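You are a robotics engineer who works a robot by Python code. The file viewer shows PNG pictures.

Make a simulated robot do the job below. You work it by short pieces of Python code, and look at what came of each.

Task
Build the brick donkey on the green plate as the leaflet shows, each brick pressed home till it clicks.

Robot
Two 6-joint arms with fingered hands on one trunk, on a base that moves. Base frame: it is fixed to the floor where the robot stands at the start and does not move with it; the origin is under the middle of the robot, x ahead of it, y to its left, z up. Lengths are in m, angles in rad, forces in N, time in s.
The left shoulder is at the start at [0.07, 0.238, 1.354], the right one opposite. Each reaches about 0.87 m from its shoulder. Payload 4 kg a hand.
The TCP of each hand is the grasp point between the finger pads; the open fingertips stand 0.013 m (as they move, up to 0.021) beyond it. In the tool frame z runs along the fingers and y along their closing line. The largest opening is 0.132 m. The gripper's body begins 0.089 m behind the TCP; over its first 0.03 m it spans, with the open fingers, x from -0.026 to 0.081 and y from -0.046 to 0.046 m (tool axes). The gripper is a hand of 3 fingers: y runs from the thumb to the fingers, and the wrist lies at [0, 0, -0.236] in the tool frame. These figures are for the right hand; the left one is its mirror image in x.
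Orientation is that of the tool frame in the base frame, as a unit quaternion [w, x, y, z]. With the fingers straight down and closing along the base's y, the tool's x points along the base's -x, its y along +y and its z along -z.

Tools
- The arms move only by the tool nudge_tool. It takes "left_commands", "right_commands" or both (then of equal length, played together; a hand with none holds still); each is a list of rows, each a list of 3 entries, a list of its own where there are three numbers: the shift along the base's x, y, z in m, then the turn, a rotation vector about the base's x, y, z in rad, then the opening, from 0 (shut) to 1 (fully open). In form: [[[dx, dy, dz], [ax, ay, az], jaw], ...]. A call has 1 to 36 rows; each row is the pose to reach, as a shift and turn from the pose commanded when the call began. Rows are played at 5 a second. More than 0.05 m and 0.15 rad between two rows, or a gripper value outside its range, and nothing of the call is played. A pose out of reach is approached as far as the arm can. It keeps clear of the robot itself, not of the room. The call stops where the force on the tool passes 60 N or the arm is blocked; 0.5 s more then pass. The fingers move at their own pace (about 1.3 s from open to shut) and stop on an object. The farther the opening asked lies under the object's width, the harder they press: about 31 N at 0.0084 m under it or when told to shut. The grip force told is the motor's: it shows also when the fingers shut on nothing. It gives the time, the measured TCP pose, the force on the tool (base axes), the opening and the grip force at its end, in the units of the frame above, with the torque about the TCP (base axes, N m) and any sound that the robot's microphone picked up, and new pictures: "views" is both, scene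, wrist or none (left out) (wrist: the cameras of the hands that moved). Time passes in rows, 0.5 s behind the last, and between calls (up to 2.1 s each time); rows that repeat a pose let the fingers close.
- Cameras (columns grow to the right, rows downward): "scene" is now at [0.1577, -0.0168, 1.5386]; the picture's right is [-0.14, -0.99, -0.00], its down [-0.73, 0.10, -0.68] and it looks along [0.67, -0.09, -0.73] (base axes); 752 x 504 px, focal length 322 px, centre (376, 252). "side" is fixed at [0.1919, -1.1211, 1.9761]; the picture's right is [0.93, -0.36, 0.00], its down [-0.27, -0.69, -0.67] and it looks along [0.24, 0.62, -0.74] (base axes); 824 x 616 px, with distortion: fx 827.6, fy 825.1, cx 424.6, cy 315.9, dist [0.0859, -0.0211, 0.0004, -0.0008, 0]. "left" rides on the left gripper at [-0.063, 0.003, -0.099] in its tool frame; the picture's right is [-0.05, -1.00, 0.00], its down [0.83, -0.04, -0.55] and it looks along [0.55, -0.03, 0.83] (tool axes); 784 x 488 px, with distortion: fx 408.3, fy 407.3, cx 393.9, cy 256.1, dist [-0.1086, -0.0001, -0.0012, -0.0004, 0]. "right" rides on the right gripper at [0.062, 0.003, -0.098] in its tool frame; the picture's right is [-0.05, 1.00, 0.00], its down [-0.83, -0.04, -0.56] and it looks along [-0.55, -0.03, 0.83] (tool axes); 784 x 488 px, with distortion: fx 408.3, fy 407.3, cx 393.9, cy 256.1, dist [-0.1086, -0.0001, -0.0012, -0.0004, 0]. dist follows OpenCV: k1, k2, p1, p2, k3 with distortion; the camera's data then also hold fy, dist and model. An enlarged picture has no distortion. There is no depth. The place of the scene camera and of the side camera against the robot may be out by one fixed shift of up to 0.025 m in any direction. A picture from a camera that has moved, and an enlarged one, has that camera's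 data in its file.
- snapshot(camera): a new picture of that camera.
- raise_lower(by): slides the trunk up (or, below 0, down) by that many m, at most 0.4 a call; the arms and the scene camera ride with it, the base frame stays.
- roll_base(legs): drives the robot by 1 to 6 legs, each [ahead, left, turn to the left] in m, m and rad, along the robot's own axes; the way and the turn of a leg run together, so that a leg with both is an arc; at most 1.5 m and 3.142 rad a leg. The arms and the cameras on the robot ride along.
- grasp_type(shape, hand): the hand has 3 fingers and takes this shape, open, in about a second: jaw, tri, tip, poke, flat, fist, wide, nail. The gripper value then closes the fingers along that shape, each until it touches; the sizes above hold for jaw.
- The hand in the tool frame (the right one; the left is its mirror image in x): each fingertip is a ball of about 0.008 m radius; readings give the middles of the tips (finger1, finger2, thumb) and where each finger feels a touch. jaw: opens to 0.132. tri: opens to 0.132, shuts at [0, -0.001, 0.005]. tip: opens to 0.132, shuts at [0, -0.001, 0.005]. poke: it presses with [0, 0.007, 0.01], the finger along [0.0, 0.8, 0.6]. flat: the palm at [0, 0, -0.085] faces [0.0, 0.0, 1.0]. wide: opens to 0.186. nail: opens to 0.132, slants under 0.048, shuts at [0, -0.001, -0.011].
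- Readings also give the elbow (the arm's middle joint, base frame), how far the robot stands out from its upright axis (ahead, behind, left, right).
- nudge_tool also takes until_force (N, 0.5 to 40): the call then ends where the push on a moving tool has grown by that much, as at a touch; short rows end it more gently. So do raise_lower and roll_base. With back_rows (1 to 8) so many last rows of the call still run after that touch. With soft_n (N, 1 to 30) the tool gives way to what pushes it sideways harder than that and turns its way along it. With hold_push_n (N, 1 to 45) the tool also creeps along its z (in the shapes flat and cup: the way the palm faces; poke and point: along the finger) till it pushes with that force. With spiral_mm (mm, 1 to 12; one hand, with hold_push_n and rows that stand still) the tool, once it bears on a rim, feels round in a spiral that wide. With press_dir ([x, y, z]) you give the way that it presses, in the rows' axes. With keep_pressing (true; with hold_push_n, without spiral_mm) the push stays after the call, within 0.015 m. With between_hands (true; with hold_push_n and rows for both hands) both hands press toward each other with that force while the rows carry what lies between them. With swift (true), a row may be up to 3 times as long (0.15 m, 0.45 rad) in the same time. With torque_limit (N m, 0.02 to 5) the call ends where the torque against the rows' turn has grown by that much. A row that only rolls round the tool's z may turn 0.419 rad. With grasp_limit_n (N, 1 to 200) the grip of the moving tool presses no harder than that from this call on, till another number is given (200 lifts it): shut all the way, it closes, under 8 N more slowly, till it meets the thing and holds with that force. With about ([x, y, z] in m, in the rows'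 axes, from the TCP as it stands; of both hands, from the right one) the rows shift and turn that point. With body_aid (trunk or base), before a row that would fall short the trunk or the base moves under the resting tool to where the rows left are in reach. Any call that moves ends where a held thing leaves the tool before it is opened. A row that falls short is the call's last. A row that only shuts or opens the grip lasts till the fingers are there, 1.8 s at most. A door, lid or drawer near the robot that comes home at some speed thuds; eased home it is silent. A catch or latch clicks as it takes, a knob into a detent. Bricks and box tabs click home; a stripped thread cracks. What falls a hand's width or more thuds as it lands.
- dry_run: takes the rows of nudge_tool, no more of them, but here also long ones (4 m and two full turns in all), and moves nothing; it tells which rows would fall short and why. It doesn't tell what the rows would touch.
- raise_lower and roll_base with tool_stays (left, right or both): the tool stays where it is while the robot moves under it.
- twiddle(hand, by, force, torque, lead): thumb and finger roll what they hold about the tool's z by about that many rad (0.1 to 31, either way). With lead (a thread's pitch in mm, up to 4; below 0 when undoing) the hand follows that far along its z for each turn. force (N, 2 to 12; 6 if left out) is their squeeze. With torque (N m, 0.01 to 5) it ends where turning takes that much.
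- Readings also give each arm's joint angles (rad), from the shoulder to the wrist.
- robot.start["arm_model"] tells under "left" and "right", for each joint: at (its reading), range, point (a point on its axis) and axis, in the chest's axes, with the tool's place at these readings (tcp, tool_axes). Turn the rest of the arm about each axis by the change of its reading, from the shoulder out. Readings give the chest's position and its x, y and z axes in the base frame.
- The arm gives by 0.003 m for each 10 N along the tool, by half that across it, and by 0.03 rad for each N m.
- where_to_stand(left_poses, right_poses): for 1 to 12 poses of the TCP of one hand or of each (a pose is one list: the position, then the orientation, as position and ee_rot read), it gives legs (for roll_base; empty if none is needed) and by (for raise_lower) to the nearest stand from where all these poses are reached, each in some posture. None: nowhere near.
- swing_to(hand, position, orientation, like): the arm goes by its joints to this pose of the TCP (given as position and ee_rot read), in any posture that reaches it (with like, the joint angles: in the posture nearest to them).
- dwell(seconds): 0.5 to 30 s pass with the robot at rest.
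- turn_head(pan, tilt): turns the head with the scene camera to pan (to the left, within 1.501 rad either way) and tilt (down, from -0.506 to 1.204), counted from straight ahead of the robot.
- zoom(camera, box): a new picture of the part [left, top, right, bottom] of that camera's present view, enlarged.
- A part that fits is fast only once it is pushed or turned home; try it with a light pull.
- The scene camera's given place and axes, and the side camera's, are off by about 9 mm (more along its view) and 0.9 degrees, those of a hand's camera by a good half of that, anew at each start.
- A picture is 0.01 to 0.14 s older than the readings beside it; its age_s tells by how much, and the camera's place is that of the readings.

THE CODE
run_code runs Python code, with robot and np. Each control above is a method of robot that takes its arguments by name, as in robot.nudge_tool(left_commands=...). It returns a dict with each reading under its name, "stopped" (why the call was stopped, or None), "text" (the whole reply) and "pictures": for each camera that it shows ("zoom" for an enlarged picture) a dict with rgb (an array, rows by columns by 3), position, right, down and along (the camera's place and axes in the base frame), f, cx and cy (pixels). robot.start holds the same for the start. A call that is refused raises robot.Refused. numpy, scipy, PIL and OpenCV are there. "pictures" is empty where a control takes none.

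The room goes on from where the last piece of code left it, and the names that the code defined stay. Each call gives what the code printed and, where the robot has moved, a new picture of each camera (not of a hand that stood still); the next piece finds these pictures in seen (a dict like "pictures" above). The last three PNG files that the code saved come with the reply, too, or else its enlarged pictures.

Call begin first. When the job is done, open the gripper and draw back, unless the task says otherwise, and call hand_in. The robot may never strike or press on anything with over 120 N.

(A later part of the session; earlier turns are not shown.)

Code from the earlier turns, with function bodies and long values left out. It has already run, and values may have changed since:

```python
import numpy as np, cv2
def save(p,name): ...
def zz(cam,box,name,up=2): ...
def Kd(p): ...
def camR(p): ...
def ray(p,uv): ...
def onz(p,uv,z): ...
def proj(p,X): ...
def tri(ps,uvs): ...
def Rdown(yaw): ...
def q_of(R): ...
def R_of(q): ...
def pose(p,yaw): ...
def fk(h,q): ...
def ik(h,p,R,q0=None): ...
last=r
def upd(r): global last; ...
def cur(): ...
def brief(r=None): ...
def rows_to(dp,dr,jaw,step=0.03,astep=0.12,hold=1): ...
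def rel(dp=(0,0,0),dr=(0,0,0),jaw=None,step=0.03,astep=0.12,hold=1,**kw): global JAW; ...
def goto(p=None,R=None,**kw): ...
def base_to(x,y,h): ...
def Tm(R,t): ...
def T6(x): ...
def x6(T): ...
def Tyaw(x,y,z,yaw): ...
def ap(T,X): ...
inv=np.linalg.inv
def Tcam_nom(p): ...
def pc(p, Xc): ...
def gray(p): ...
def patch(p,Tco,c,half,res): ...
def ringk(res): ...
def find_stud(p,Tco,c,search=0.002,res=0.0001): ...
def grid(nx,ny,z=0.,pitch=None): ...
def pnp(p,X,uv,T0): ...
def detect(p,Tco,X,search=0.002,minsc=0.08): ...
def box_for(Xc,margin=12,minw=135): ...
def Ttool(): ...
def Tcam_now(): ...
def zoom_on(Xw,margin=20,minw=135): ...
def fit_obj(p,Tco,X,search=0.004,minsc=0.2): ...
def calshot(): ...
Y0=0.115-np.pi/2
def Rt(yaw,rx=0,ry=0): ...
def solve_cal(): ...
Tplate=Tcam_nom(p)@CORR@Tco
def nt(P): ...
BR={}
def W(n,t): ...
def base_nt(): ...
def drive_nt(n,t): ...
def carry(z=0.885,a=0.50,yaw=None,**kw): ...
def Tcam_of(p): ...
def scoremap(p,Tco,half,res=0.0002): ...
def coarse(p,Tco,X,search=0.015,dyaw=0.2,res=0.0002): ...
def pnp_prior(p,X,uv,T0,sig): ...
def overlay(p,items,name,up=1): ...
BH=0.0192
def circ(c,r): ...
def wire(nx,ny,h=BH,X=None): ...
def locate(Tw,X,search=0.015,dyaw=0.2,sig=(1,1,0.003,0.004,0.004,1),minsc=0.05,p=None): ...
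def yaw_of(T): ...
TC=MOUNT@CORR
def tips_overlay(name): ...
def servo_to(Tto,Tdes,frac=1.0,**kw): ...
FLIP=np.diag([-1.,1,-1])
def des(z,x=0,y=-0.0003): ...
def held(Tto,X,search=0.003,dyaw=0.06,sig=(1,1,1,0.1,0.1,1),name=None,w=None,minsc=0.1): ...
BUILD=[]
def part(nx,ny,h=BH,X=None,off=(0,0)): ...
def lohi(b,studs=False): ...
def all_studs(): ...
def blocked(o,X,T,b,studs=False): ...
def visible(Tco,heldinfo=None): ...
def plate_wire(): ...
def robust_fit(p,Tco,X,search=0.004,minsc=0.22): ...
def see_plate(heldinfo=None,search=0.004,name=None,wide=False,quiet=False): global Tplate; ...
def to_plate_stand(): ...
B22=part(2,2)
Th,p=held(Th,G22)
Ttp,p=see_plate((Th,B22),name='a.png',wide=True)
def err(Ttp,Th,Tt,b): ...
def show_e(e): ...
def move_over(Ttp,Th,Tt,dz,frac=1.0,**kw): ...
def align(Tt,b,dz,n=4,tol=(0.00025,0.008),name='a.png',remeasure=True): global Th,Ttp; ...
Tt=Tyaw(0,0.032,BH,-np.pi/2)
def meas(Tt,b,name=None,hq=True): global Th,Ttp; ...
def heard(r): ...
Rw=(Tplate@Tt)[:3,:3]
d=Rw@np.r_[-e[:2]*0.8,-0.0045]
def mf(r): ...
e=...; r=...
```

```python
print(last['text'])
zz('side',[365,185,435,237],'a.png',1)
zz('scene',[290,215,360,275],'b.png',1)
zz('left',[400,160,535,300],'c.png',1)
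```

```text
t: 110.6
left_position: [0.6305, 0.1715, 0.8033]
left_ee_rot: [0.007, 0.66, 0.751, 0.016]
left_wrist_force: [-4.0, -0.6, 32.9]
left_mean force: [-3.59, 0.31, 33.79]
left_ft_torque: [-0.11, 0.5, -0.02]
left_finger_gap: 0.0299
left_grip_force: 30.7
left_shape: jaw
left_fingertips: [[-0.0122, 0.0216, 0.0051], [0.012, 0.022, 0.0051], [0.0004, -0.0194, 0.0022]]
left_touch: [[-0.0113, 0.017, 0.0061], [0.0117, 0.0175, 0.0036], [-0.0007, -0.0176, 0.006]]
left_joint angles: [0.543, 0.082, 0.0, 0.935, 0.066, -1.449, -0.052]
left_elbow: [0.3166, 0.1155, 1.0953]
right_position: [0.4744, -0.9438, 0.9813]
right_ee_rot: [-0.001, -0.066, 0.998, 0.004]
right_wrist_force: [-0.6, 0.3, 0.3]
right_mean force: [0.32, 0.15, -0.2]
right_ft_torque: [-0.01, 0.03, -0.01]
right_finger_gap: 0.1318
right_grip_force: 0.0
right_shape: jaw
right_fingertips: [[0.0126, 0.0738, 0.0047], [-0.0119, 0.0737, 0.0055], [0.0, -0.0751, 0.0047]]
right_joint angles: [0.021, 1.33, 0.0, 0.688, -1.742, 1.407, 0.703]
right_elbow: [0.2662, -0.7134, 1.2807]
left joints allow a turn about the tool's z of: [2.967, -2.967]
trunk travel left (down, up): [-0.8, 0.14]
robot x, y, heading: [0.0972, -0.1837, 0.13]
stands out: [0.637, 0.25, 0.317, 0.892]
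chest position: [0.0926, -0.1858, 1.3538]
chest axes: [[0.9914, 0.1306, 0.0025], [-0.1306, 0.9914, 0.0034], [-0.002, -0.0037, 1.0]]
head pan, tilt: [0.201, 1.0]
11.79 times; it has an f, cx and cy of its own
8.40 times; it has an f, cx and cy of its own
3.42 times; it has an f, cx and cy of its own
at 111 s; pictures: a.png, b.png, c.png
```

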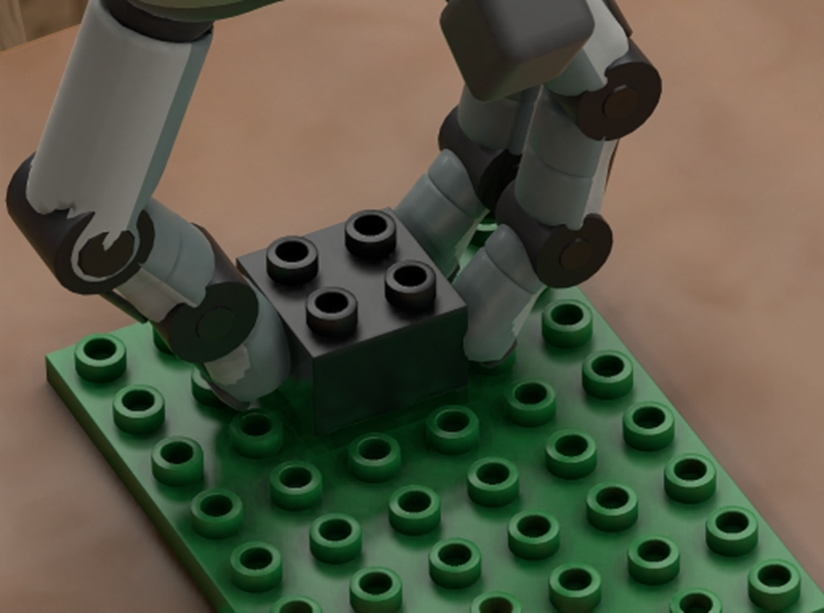

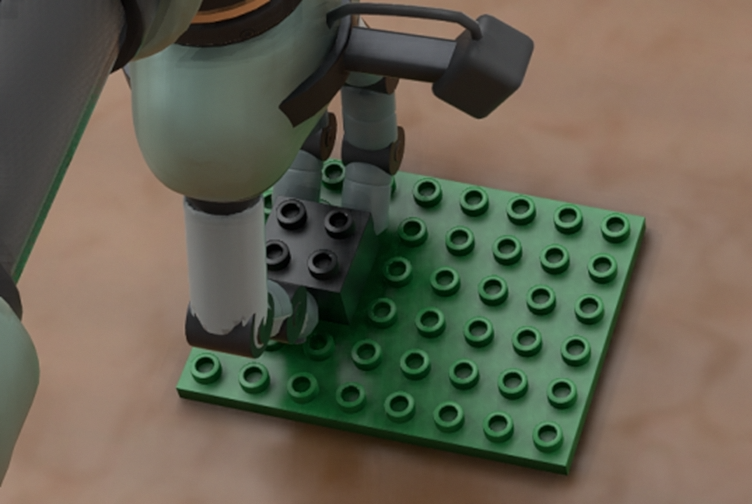

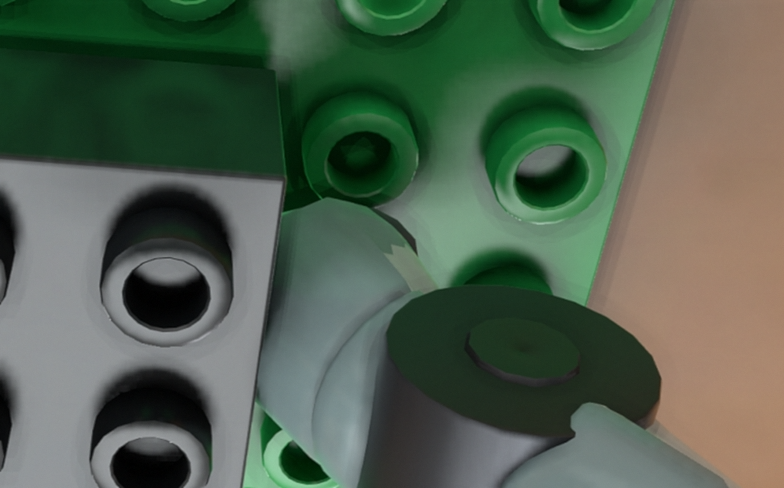

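```python
def unload(target=2.0):
    for i in range(8):
        F=mf(last)
        if F[2]<target+1.5: break
        lat=np.clip(F[:2]*0.00015,-0.0007,0.0007)
        r=rel([lat[0],lat[1],min(0.012,(F[2]-target)*0.0005)],step=0.002,hold=2)
    print('unloaded',mf(last))
unload();e=meas(Tt,B22)
r=rel(jaw=0.34,hold=4);heard(r)
e=meas(Tt,B22)
r=rel([0,0,0.025],step=0.005,hold=2);brief()
def see_brick(Tt,b,name=None,hinfo=None,search=0.002):
    """pose error of a brick standing on the build"""
    global Ttp
    tmp=dict(b,T=Tt);BUILD.append(tmp)
    try:
        keep=tmp['X'];tmp['X']=np.zeros((0,3));Ttp,p=see_plate(None,quiet=False)
    finally: BUILD.pop()
    Tb,p=held(Ttp@Tt@Tyaw(0,0,0.001,0),b['X'],search=0.004,dyaw=0.03,name=name,w=b.get('w') or wire(b['nx'],b['ny'],b['h'],b['X']))
    e=err(Ttp,Tb,Tt,b);show_e(e);return e
e=see_brick(Tt,B22,'a.png')
```

```text
unloaded [0.98 0.54 2.81]
held 4 / 4 [0.89 0.95 0.74 0.76] res 0.02 [-0.      0.0019  0.0068 -0.0521 -0.0086 -0.0031]
  err mm [-0.31 -0.1   3.28] mrad [-17.4  -0.2  -1.1]
   left_wrist_force: [-0.1, 0.2, 0.3] | left_mean force: [0.3, 0.18, 1.51] | left_finger_gap: 0.0454 | left_grip_force: 0.1
held 4 / 4 [0.88 0.94 0.74 0.77] res 0.03 [-0.0012 -0.0005  0.0082 -0.0549 -0.0082  0.022 ]
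  err mm [-0.24 -0.09  3.32] mrad [-21.1  -0.7  -0.6]
pos [0.6272 0.1717 0.8279] rpy [ 0.0331  0.0078 -1.4447] F [-0.4, 0.0, -0.9] T [0.02, 0.04, -0.03] gap 0.0454 grip 0.0 stopped None
plate 19 / 30 res 0.1 [ 0.6316  0.1396  0.7885  0.0013 -0.0011  0.1484]
held 4 / 4 [0.85 0.89 0.69 0.73] res 0.01 [-0.0004 -0.0011 -0.0163 -0.0546 -0.0095  0.022 ]
  err mm [-0.14 -0.09  3.32] mrad [-20.4  -2.1  -0.6]
at 118 s; pictures: scene, right, left, side, a.png
```

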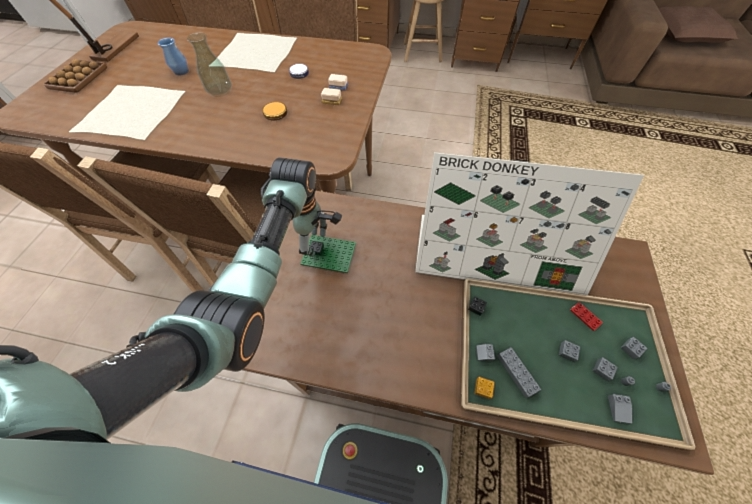

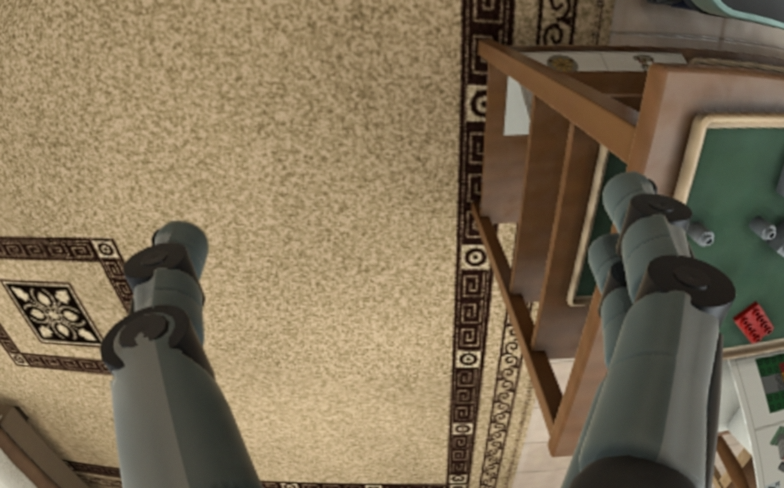

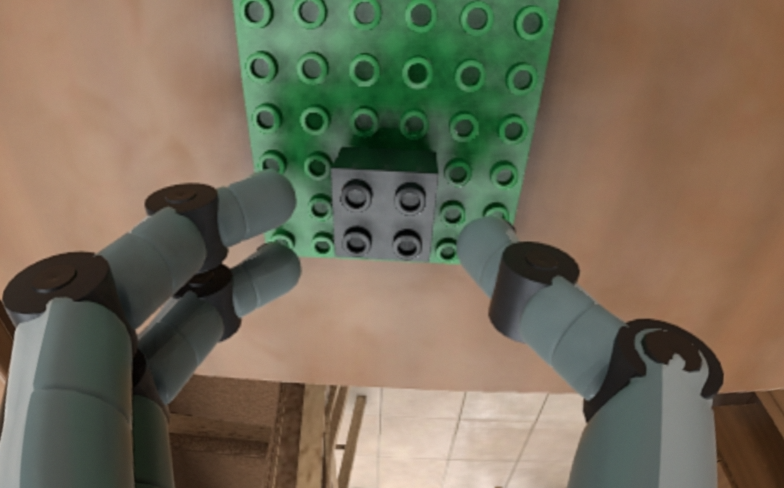

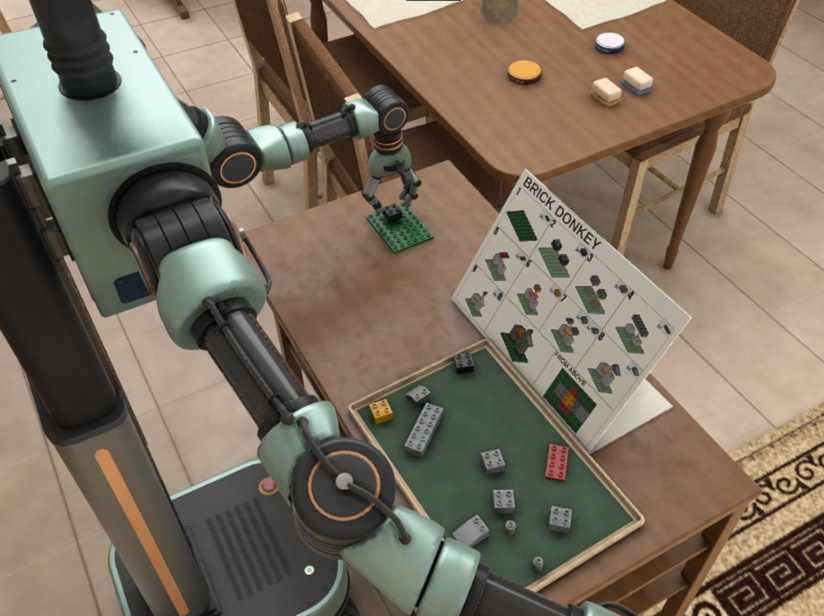

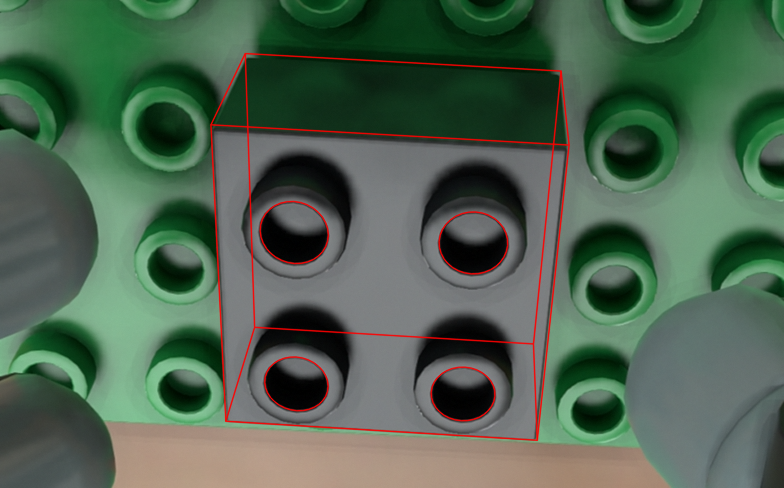

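```python
def over_point(Tpt,dz,**kw):
    """tool vertical over Tpt (plate frame), TCP dz above it"""
    return servo_to(Ttp@Tpt,Tm(FLIP,[0,0,dz]),**kw)
def cop(r):
    F=mf(r);T=np.array(r['left_ft_torque']);return np.array([-(T[1]+0.013*F[0]),T[0]-0.013*F[1]])/max(F[2],1)*1000
over_point(Tt,0.028,step=0.008)
r=rel(jaw=0.0,hold=5);heard(r);print(r['left_fingertips'])
Ttp,p=see_plate(None)
over_point(Tt,0.022,step=0.004,hold=2)
r=rel([0,0,-0.012],step=0.001,hold=1,until_force=3);heard(r);brief()
Ttp,p=see_plate(None);print('TCP in target',ap(inv(Ttp@Tt),[0,0,0]))
zz('side',[365,185,435,237],'a.png',1)
zz('left',[290,140,490,300],'b.png',1);
```

```text
left_wrist_force: [0.2, 0.2, -0.3] | left_mean force: [-0.06, 0.04, 0.11] | left_finger_gap: 0.0 | left_grip_force: 30.9
[[-0.0125, 0.0004, 0.003], [0.0126, 0.0023, 0.0031], [0.0009, 0.0033, 0.0005]]
plate 22 / 33 res 0.1 [ 0.6303  0.1402  0.7891 -0.0001  0.0009  0.151 ]
STOPPED stopped in row 10 (left hand): the force on the tool changed by as much as was asked; the commanded pose now lies on the row's line, as far along as the tool got
   left_wrist_force: [0.4, -0.2, -0.2] | left_finger_gap: 0.0 | left_grip_force: 31.0 | stopped in row 10 (left hand): the force on the tool changed by as much as was asked; the commanded pose now lies on the row's line, as far along as the tool got
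pos [0.6264 0.1722 0.8233] rpy [-0.003  -0.0026 -1.4179] F [0.4, -0.2, -0.2] T [0.04, 0.03, 0.01] gap 0.0 grip 31.0 stopped stopped in row 10 (left hand): the force on the tool changed by as much as was asked; the commanded pose now lies on the row's line, as far along as the tool got
plate 20 / 34 res 0.11 [ 0.6301  0.141   0.7895 -0.0007  0.0013  0.1505]
TCP in target [-0.0005  0.0007  0.0146]
11.79 times; it has an f, cx and cy of its own
3.00 times; it has an f, cx and cy of its own
at 126 s; pictures: scene, left, side, a.png, b.png
```

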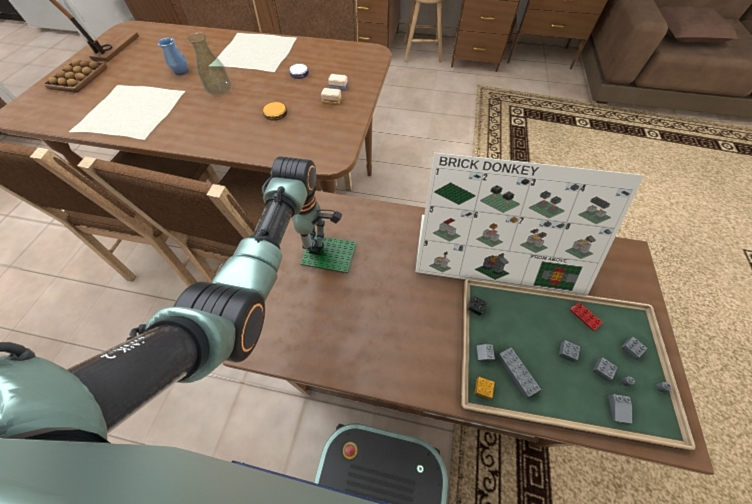

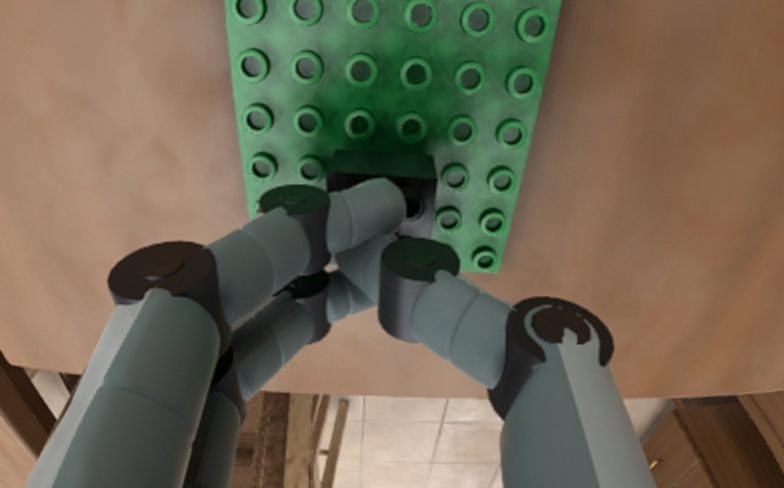

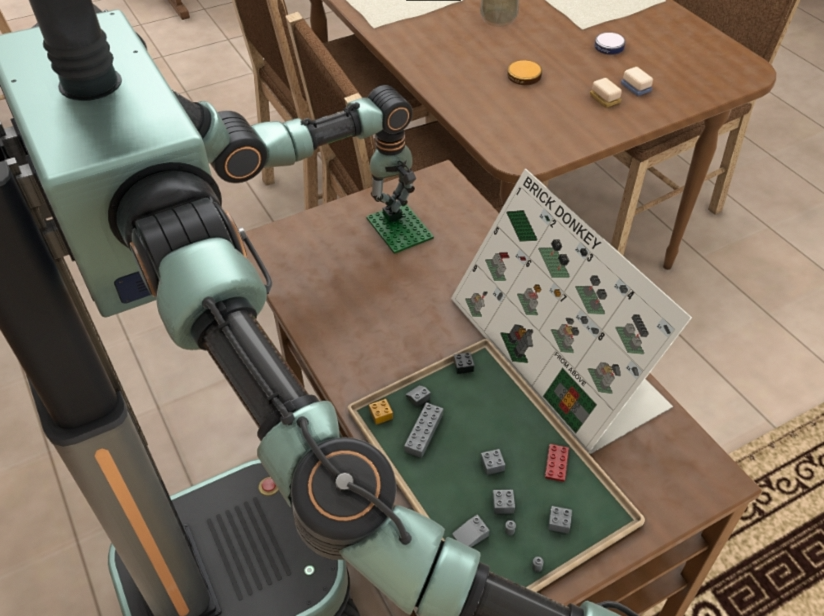

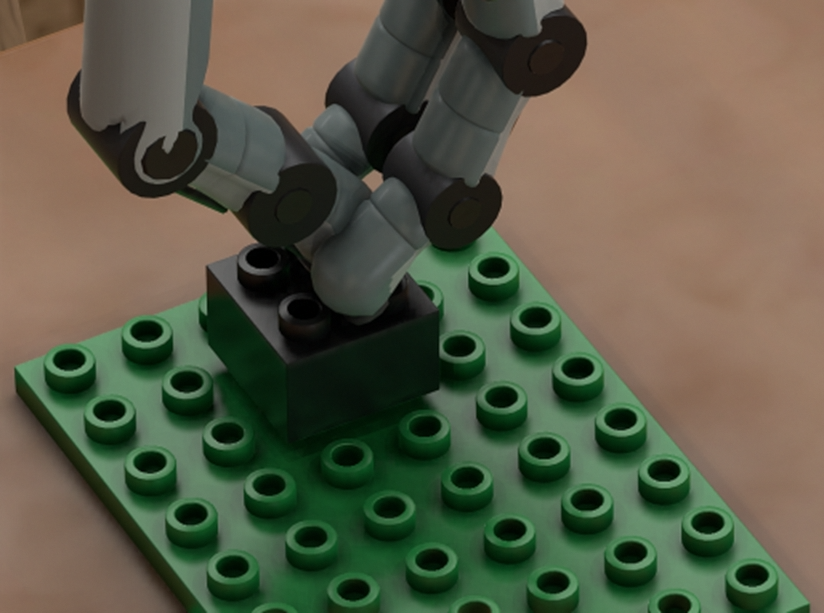

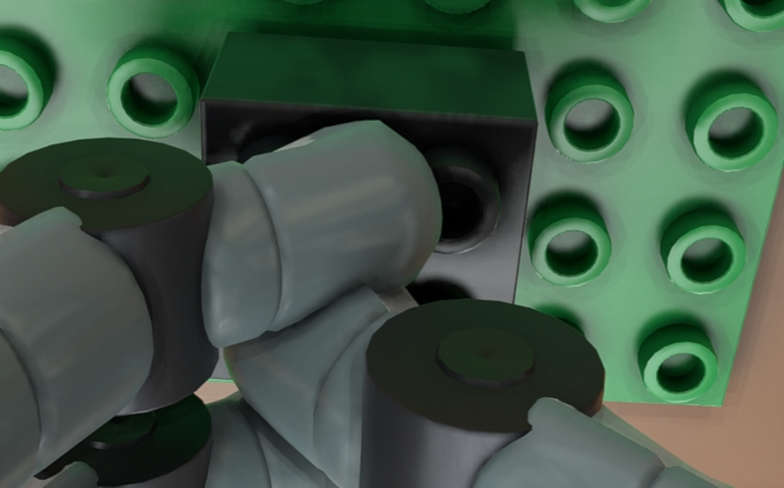

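```python
def press(fmax=32,step=0.003,n=12,verbose=True):
    clicked=False
    for i in range(n):
        F=mf(last);lat=np.clip(F[:2]*0.00012,-0.0006,0.0006) if F[2]>3 else np.zeros(2)
        r=rel([lat[0],lat[1],-step],step=0.001,hold=2)
        extra=[l for l in r['text'].split('\n') if 'sound' in l or 'click' in l or 'heard' in l]
        if verbose: print('  z',r['left_position'][2],'F',mf(r),'cop',cop(r).round(1),'gap',r['left_finger_gap'],extra)
        if any('click' in l for l in extra): clicked=True;break
        if mf(r)[2]>fmax or r['stopped']: break
    return clicked
print(press(32));print(last['text'])
Ttp,p=see_plate(None);print('TCP in target',ap(inv(Ttp@Tt),[0,0,0]))
zz('side',[365,185,435,237],'a.png',1);
```

```text
z 0.8205 F [-0.56  0.15  4.27] cop [11.1 -2.8] gap 0.0 []
  z 0.821 F [ 0.2  -0.34  9.82] cop [-0.3 -0.6] gap 0.0 []
  z 0.8209 F [-0.44 -0.98 12.8 ] cop [-0.3  1. ] gap 0.0 []
  z 0.8206 F [-2.76 -1.22 18.1 ] cop [1.4 2. ] gap 0.0 []
  z 0.8195 F [-4.45 -0.23 21.45] cop [2.7 1.5] gap 0.0 []
  z 0.8178 F [-3.43 -0.65 24.36] cop [ 2.2 -1.7] gap 0.0 ['heard: click']
True
t: 133.6
left_position: [0.627, 0.1713, 0.8178]
left_ee_rot: [0.003, 0.651, 0.759, 0.006]
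left_wrist_force: [-2.6, -0.1, 23.6]
left_mean force: [-3.43, -0.65, 24.36]
left_ft_torque: [-0.05, -0.01, 0.01]
left_finger_gap: 0.0
left_grip_force: 15.6
left_shape: jaw
left_fingertips: [[-0.0116, -0.0015, 0.0015], [0.0121, 0.0003, 0.0011], [-0.0004, -0.0002, 0.0004]]
left_joint angles: [0.538, 0.087, 0.0, 0.99, 0.077, -1.518, -0.028]
left_elbow: [0.3147, 0.1184, 1.0948]
right_position: [0.4747, -0.9431, 0.9817]
right_ee_rot: [-0.002, -0.066, 0.998, 0.004]
right_wrist_force: [0.5, 0.1, -0.6]
right_mean force: [0.33, -0.03, 0.07]
right_ft_torque: [-0.02, 0.0, -0.01]
right_finger_gap: 0.1318
right_grip_force: 0.0
right_shape: jaw
right_fingertips: [[0.0126, 0.0738, 0.0047], [-0.0119, 0.0737, 0.0055], [0.0, -0.0751, 0.0047]]
right_joint angles: [0.021, 1.33, 0.0, 0.688, -1.742, 1.407, 0.702]
right_elbow: [0.2662, -0.7134, 1.2807]
left joints allow a turn about the tool's z of: [2.967, -2.967]
trunk travel left (down, up): [-0.8, 0.14]
robot x, y, heading: [0.0972, -0.1837, 0.13]
stands out: [0.622, 0.25, 0.319, 0.891]
chest position: [0.0933, -0.1856, 1.3548]
chest axes: [[0.9914, 0.1305, 0.0013], [-0.1305, 0.9914, 0.003], [-0.0009, -0.0031, 1.0]]
head pan, tilt: [0.201, 1.0]
heard: click
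plate 21 / 36 res 0.1 [0.631  0.1406 0.7884 0.0008 0.0016 0.1489]
TCP in target [0.0001 0.0013 0.0096]
11.79 times; it has an f, cx and cy of its own
at 134 s; pictures: scene, left, side, a.png
```

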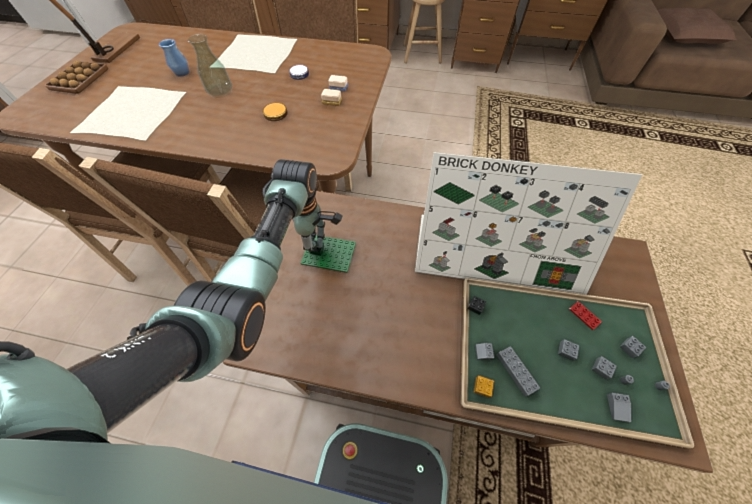

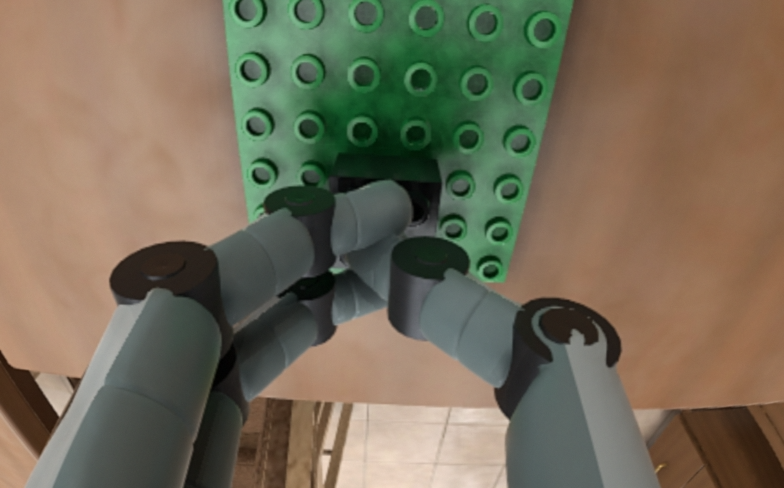

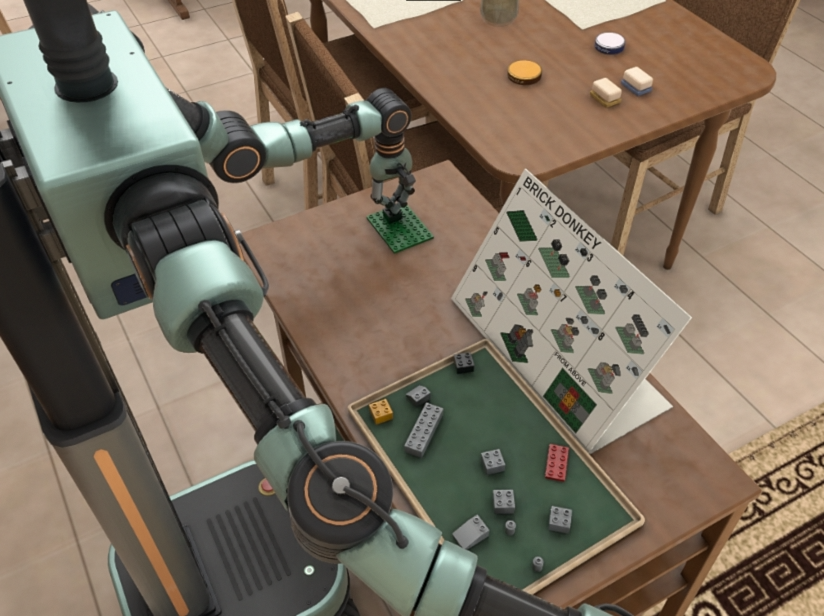

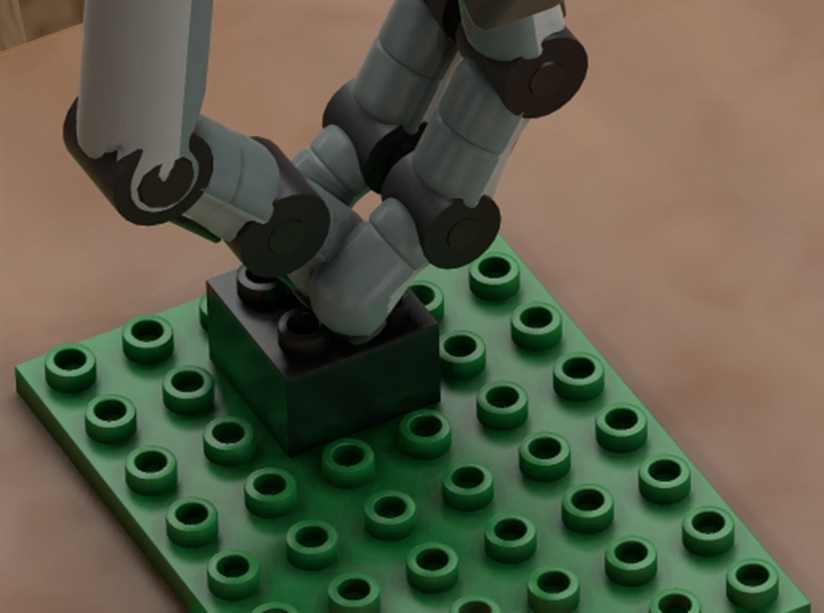

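```python
def lift_off(h=0.02):
    unload(1.0);rel([0,0,h],step=0.005,hold=1);rel(jaw=0.45,hold=3)
lift_off();brief()
e=see_brick(Tt,B22,'a.png')
```

```text
unloaded [ 0.33 -0.31  2.25]
pos [0.6235 0.172  0.8382] rpy [-0.0013  0.0015 -1.4179] F [0.7, -0.7, -0.5] T [0.02, 0.04, 0.02] gap 0.0586 grip 0.1 stopped None
plate 23 / 27 res 0.08 [ 0.6302  0.1411  0.7878 -0.0012  0.0017  0.1496]
held 4 / 4 [0.79 0.81 0.65 0.65] res 0.01 [-0.0007  0.0022 -0.0308  0.001   0.003  -0.0026]
  err mm [-0.15  0.02  0.13] mrad [ 1.1  3.7 -0.6]
at 140 s; pictures: scene, left, side, a.png
```

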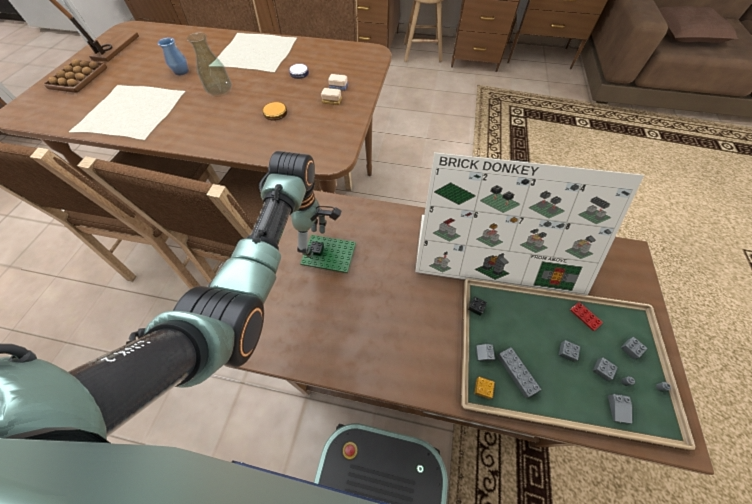

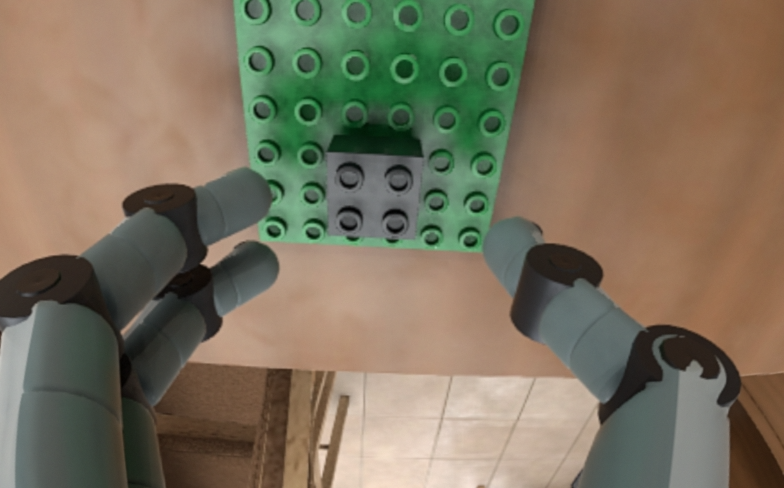

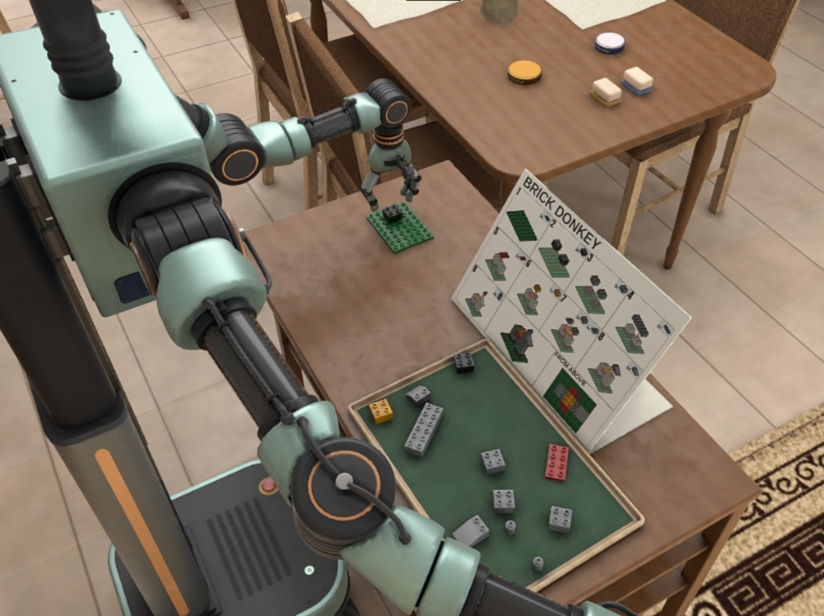

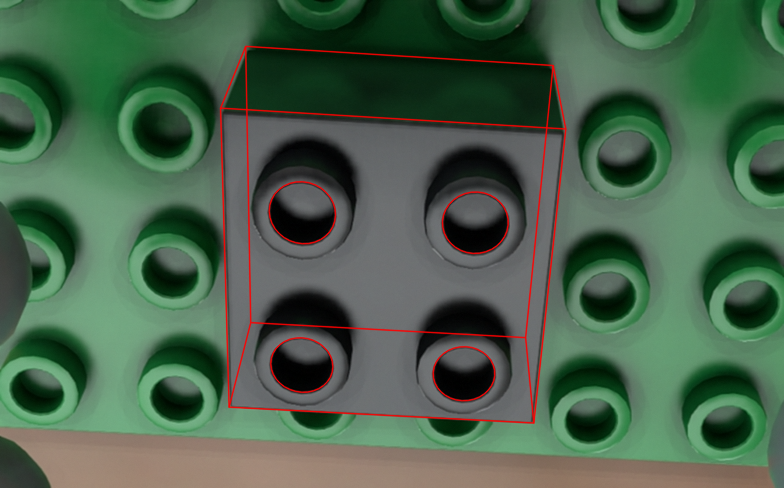

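```python
BUILD.append(dict(B22,T=Tt,name='blk_rear'))
def best_yaw(yaw,sym,ref=None):
    ref=Y0 if ref is None else ref
    return ref+(yaw-ref+sym/2)%sym-sym/2
def go_tray(k,gy,b,jaw=0.4,z=0.805,zc=0.885,ahead=0.50):
    c,yaw=BR[k];n,t=nt(c)
    carry(zc,jaw=jaw);drive_nt(max(-0.10,min(0.05,n-ahead)),t-0.26)
    goto([c[0],c[1],z+0.06],Rdown(gy));upd(robot.dwell(seconds=0.5))
    Tb,Tco,p=locate(Tyaw(c[0],c[1],z,gy),b['X'],0.008,0.15)
    return Tb,Tco,p
def approach(Tb,Tco,b,zs,jaw,name='a.png',x=0,y=-0.0003,step=0.008):
    for z in zs:
        servo_to(TC@Tco,des(z,x,y),jaw=jaw,step=step,hold=2)
        Tb,Tco,p=locate(Tb,b['X'],0.003,0.04);print('   in tool',x6(inv(des(0,0,0))@TC@Tco),mf(last))
    overlay(p,[(Tco,b.get('w') or wire(b['nx'],b['ny'],b['h'],b['X']),(255,0,0))],name)
    return Tb,Tco
rel([0,0,0.03])
gy=best_yaw(BR['blk1'][1],np.pi/2)
Tb,Tco,p=go_tray('blk1',gy,B22)
Tb,Tco=approach(Tb,Tco,B22,[0.022],0.33)
```

```text
base nt [ 0.0512 -0.5607] odo [0.1153, -0.568, 0.144] chest [0.1152, -0.5511, 1.3561] [0.9901, 0.1406, -0.0019] None
loc 4 / 4 sc [0.79 0.79 0.68 0.7 ] res 0.04 [ 0.6086 -0.2596  0.8062  0.001   0.0013 -1.7522]
loc 4 / 4 sc [0.88 0.89 0.73 0.73] res 0.02 [ 0.6088 -0.26    0.8056  0.0009  0.002  -1.7529]
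   in tool [ 0.0001 -0.0007 -0.0217  0.0024  0.002  -0.003 ] [ 0.34 -0.24 -0.12]
at 149 s; pictures: scene, right, left, side, a.png
```

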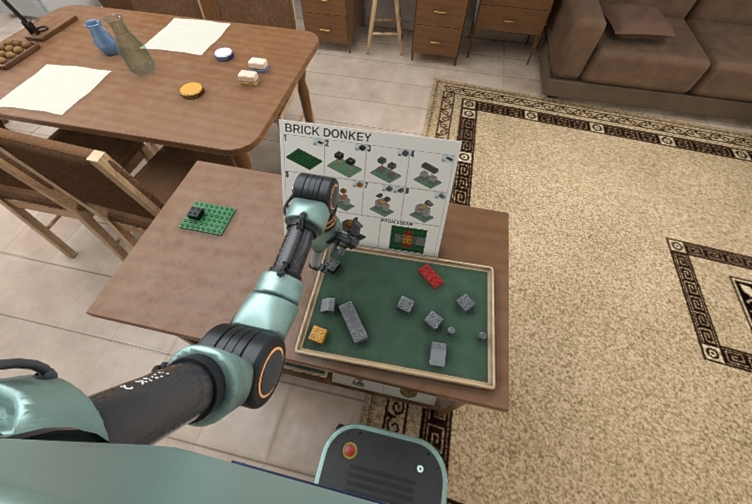

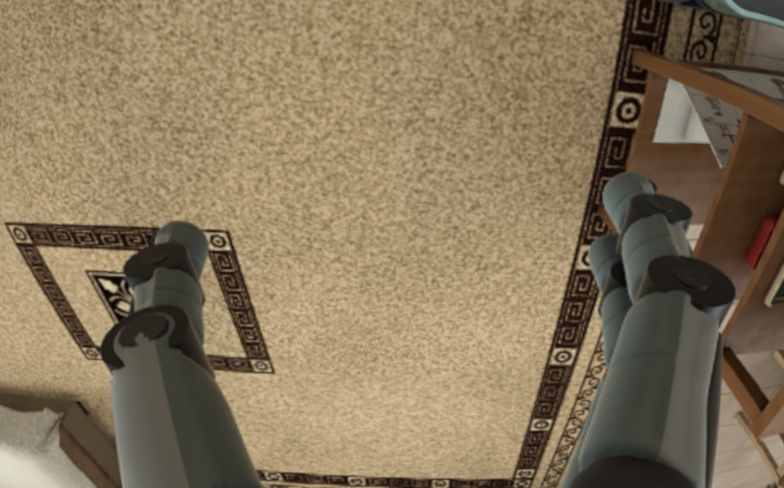

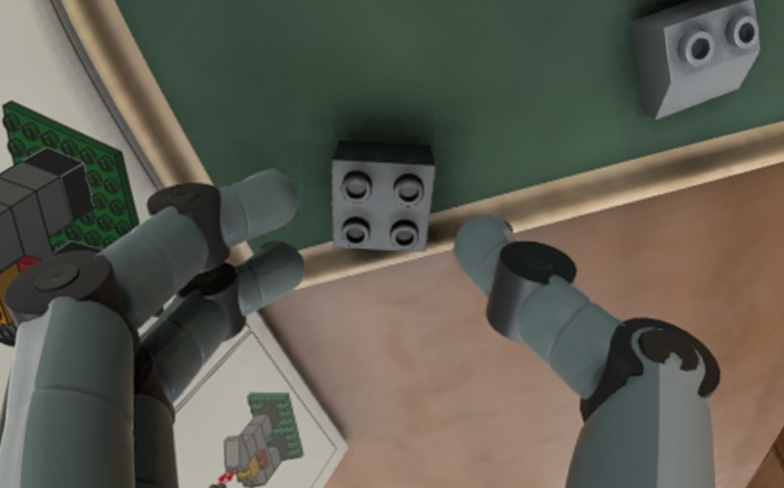

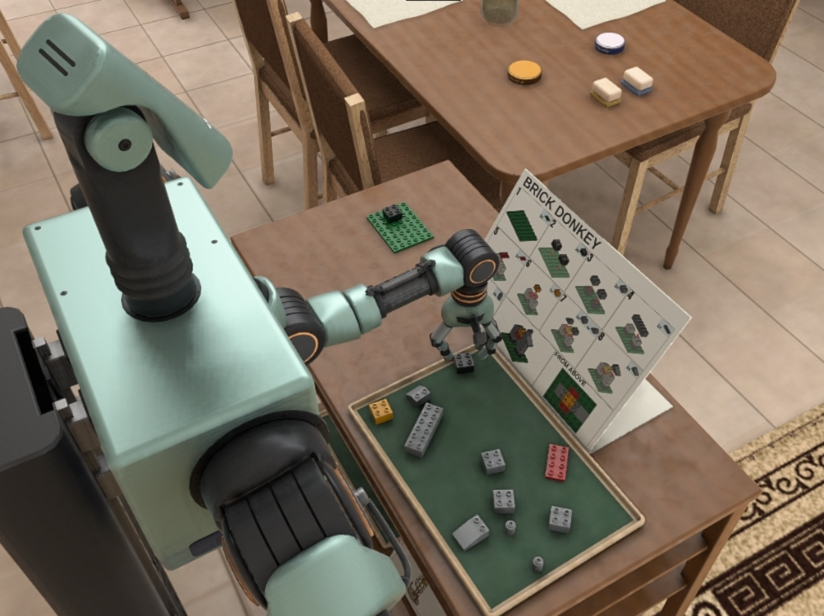

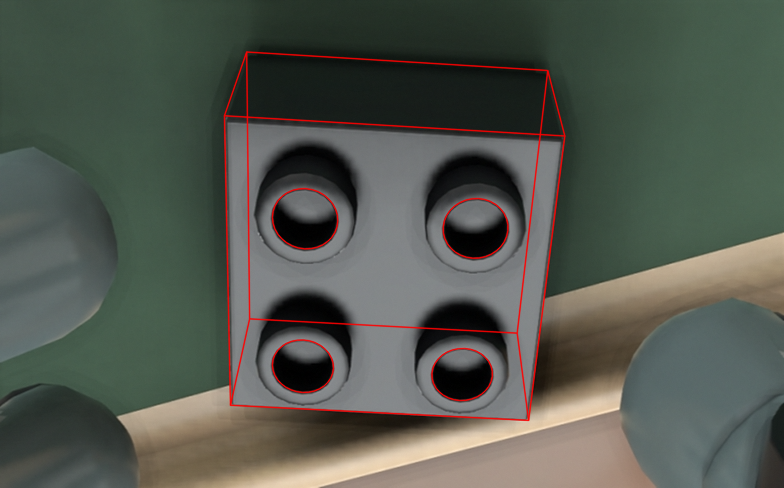

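```python
def grab(Tb,Tco,b,zg,jaw_close,x=0,y=-0.0003,lift=0.03,limit=200,name='a.png'):
    global Th
    r=servo_to(TC@Tco,des(zg,x,y),step=0.003,hold=2,until_force=4)
    Tb,Tco,p=locate(Tb,b['X'],0.003,0.04);print('   in tool',x6(inv(des(0,0,0))@TC@Tco),mf(last))
    if r['stopped']: return False
    r=rel(jaw=jaw_close,hold=5,grasp_limit_n=limit);heard(r)
    r=rel([0,0,lift],step=0.008);heard(r)
    Th,p=held(TC@Tco,b['X'],search=0.004,name=name,w=b.get('w') or wire(b['nx'],b['ny'],b['h'],b['X']));return True
Tb,Tco=approach(Tb,Tco,B22,[0.008],0.33)
print(grab(Tb,Tco,B22,-0.0035,0.15))
```

```text
loc 4 / 4 sc [0.89 0.93 0.71 0.71] res 0.04 [ 0.6083 -0.2592  0.806   0.0042  0.0048 -1.7531]
   in tool [ 0.0003 -0.0003 -0.0084  0.0018  0.0031 -0.0034] [ 0.76 -0.22  0.21]
loc 4 / 4 sc [0.94 1.04 0.77 0.77] res 0.01 [ 0.6086 -0.2594  0.8054  0.0057  0.0057 -1.7529]
   in tool [-0.0005 -0.      0.0038 -0.0014 -0.006   0.0055] [0.   0.25 0.16]
   left_wrist_force: [-0.7, 0.1, 1.1] | left_mean force: [0.02, 0.07, 0.19] | left_finger_gap: 0.0305 | left_grip_force: 31.0 | left_touch: [[-0.0122, 0.0168, 0.0037], [0.0113, 0.0156, 0.0035], [0.0003, -0.0152, 0.0033]]
   left_wrist_force: [0.2, 0.1, 0.9] | left_finger_gap: 0.0305 | left_grip_force: 30.8 | left_touch: [[-0.0115, 0.0169, 0.0039], [0.0107, 0.0158, 0.0041], [0.0001, -0.015, 0.0026]]
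held 4 / 4 [0.96 1.   0.77 0.78] res 0.01 [-0.0003  0.0012  0.0043 -0.0228 -0.0034  0.0378]
True
at 154 s; pictures: scene, left, side, a.png
```

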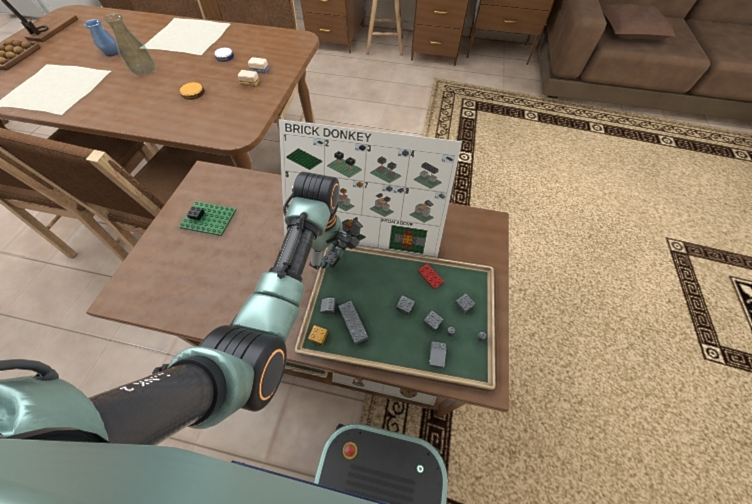

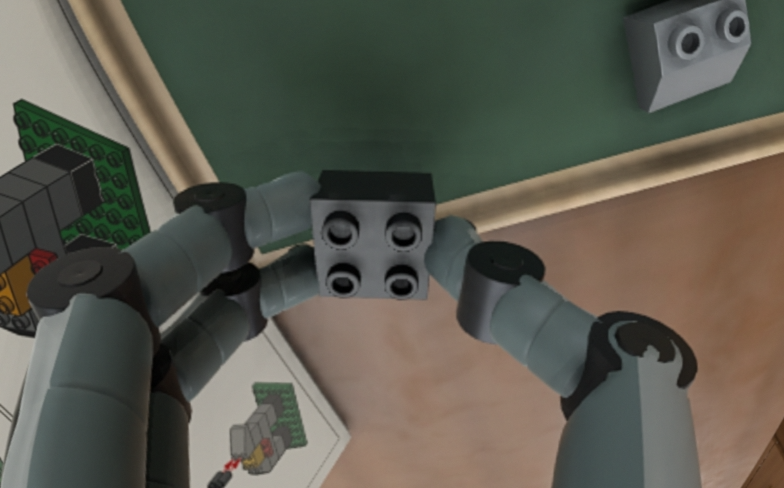

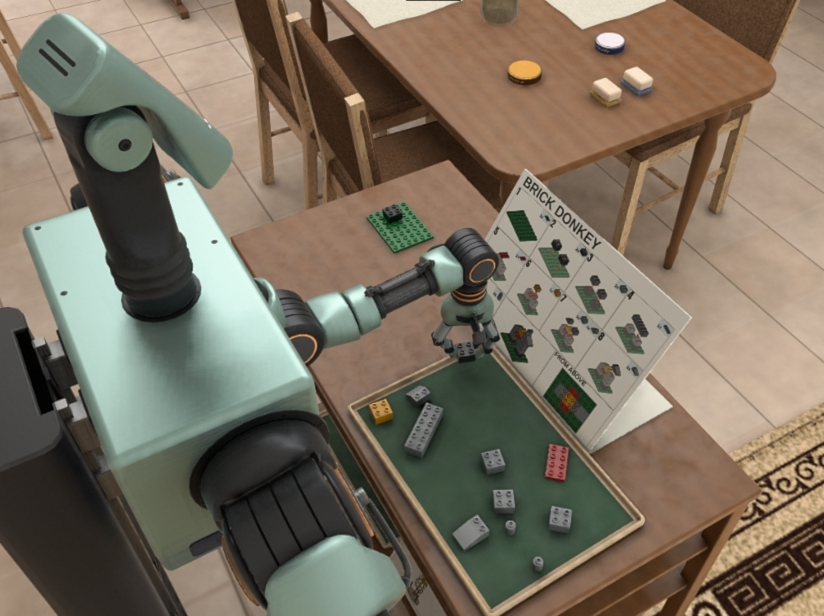

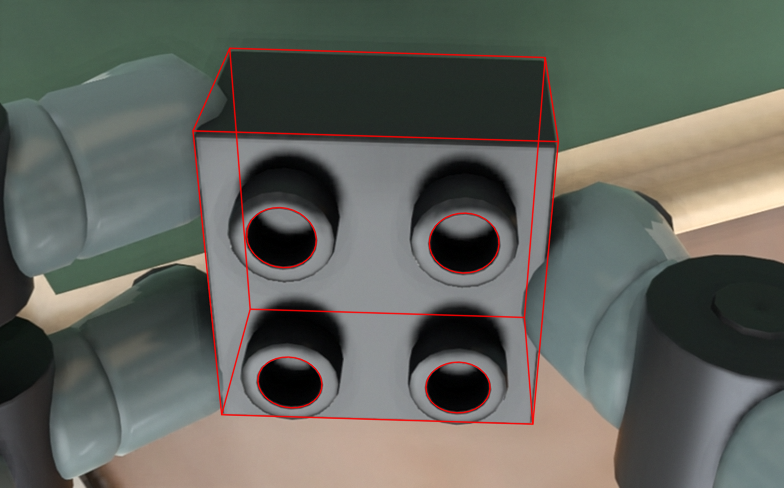

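```python
def align(Tt,b,dz,n=4,tol=(0.0003,0.012),name='a.png'):
    for i in range(n+1):
        e=meas(Tt,b,name)
        if (np.abs(e[:2]).max()<tol[0] and abs(e[2]-dz)<0.0012 and np.abs(e[3:]).max()<tol[1]) or i==n: break
        move_over(Ttp,Th,Tt,dz,1.0 if np.abs(e[:3]-[0,0,dz]).max()>0.002 else 0.8,step=0.006,hold=2)
    return e
def go_plate(b,Tt,zc=0.885,look=(0,-0.01,0.09),wide=True):
    global Th,Ttp
    carry(zc);to_plate_stand()
    goto(Tplate[:3,3]+np.r_[W(look[0],look[1]),look[2]],Rdown(yaw_of(Tplate)-np.pi/2))
    Th,p=held(Th,b['X']) if not b.get('fit') else b['fit'](Th)
    Ttp,p=see_plate((Th,b),name='b.png',wide=wide)
Tt=Tyaw(0,-0.032,BH,-np.pi/2)
go_plate(B22,Tt)
move_over(Ttp,Th,Tt,0.02,step=0.015,hold=2)
e=align(Tt,B22,0.007);brief()
```

```text
base nt [ 0.071  -0.2084] odo [0.0911, -0.1971, 0.125] chest [0.0944, -0.1989, 1.3534] [0.9927, 0.1207, -0.0018] None
held 4 / 4 [0.88 0.93 0.71 0.74] res 0.02 [-0.0003  0.0012  0.0043 -0.0245 -0.0065  0.037 ]
plate 26 / 30 res 0.08 [ 0.6313  0.141   0.7879 -0.005   0.0025  0.149 ]
held 4 / 4 [0.97 1.01 0.72 0.75] res 0.01 [-0.0003  0.0012  0.0043 -0.0254 -0.006   0.0366]
  err mm [-1.1   0.31 19.48] mrad [-3.9 -3.1  5.5]
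held 4 / 4 [0.97 0.97 0.72 0.76] res 0.01 [-0.0003  0.0012  0.0043 -0.0248 -0.0064  0.0364]
  err mm [-0.31  0.43  5.94] mrad [-4.1 -2.2 -3.1]
held 4 / 4 [0.94 0.99 0.72 0.76] res 0.02 [-0.0003  0.0012  0.0043 -0.0249 -0.0066  0.0366]
  err mm [-0.3   0.34  7.25] mrad [3.9 0.2 5.9]
held 4 / 4 [0.95 0.98 0.71 0.75] res 0.02 [-0.0003  0.0011  0.0043 -0.0245 -0.0041  0.0368]
  err mm [0.73 0.09 6.67] mrad [ 3.1  3.5 -2.6]
held 4 / 4 [0.96 0.98 0.71 0.75] res 0.03 [-0.0003  0.0011  0.0043 -0.025  -0.0042  0.0368]
  err mm [ 0.12 -0.4   6.75] mrad [-5.6 -6.2 -2.7]
pos [0.6334 0.1087 0.8106] rpy [ 0.0183 -0.0024 -1.4604] F [0.4, -0.4, -0.8] T [0.01, 0.0, 0.02] gap 0.0305 grip 30.8 stopped None
at 165 s; pictures: scene, right, left, side, b.png, a.png
```

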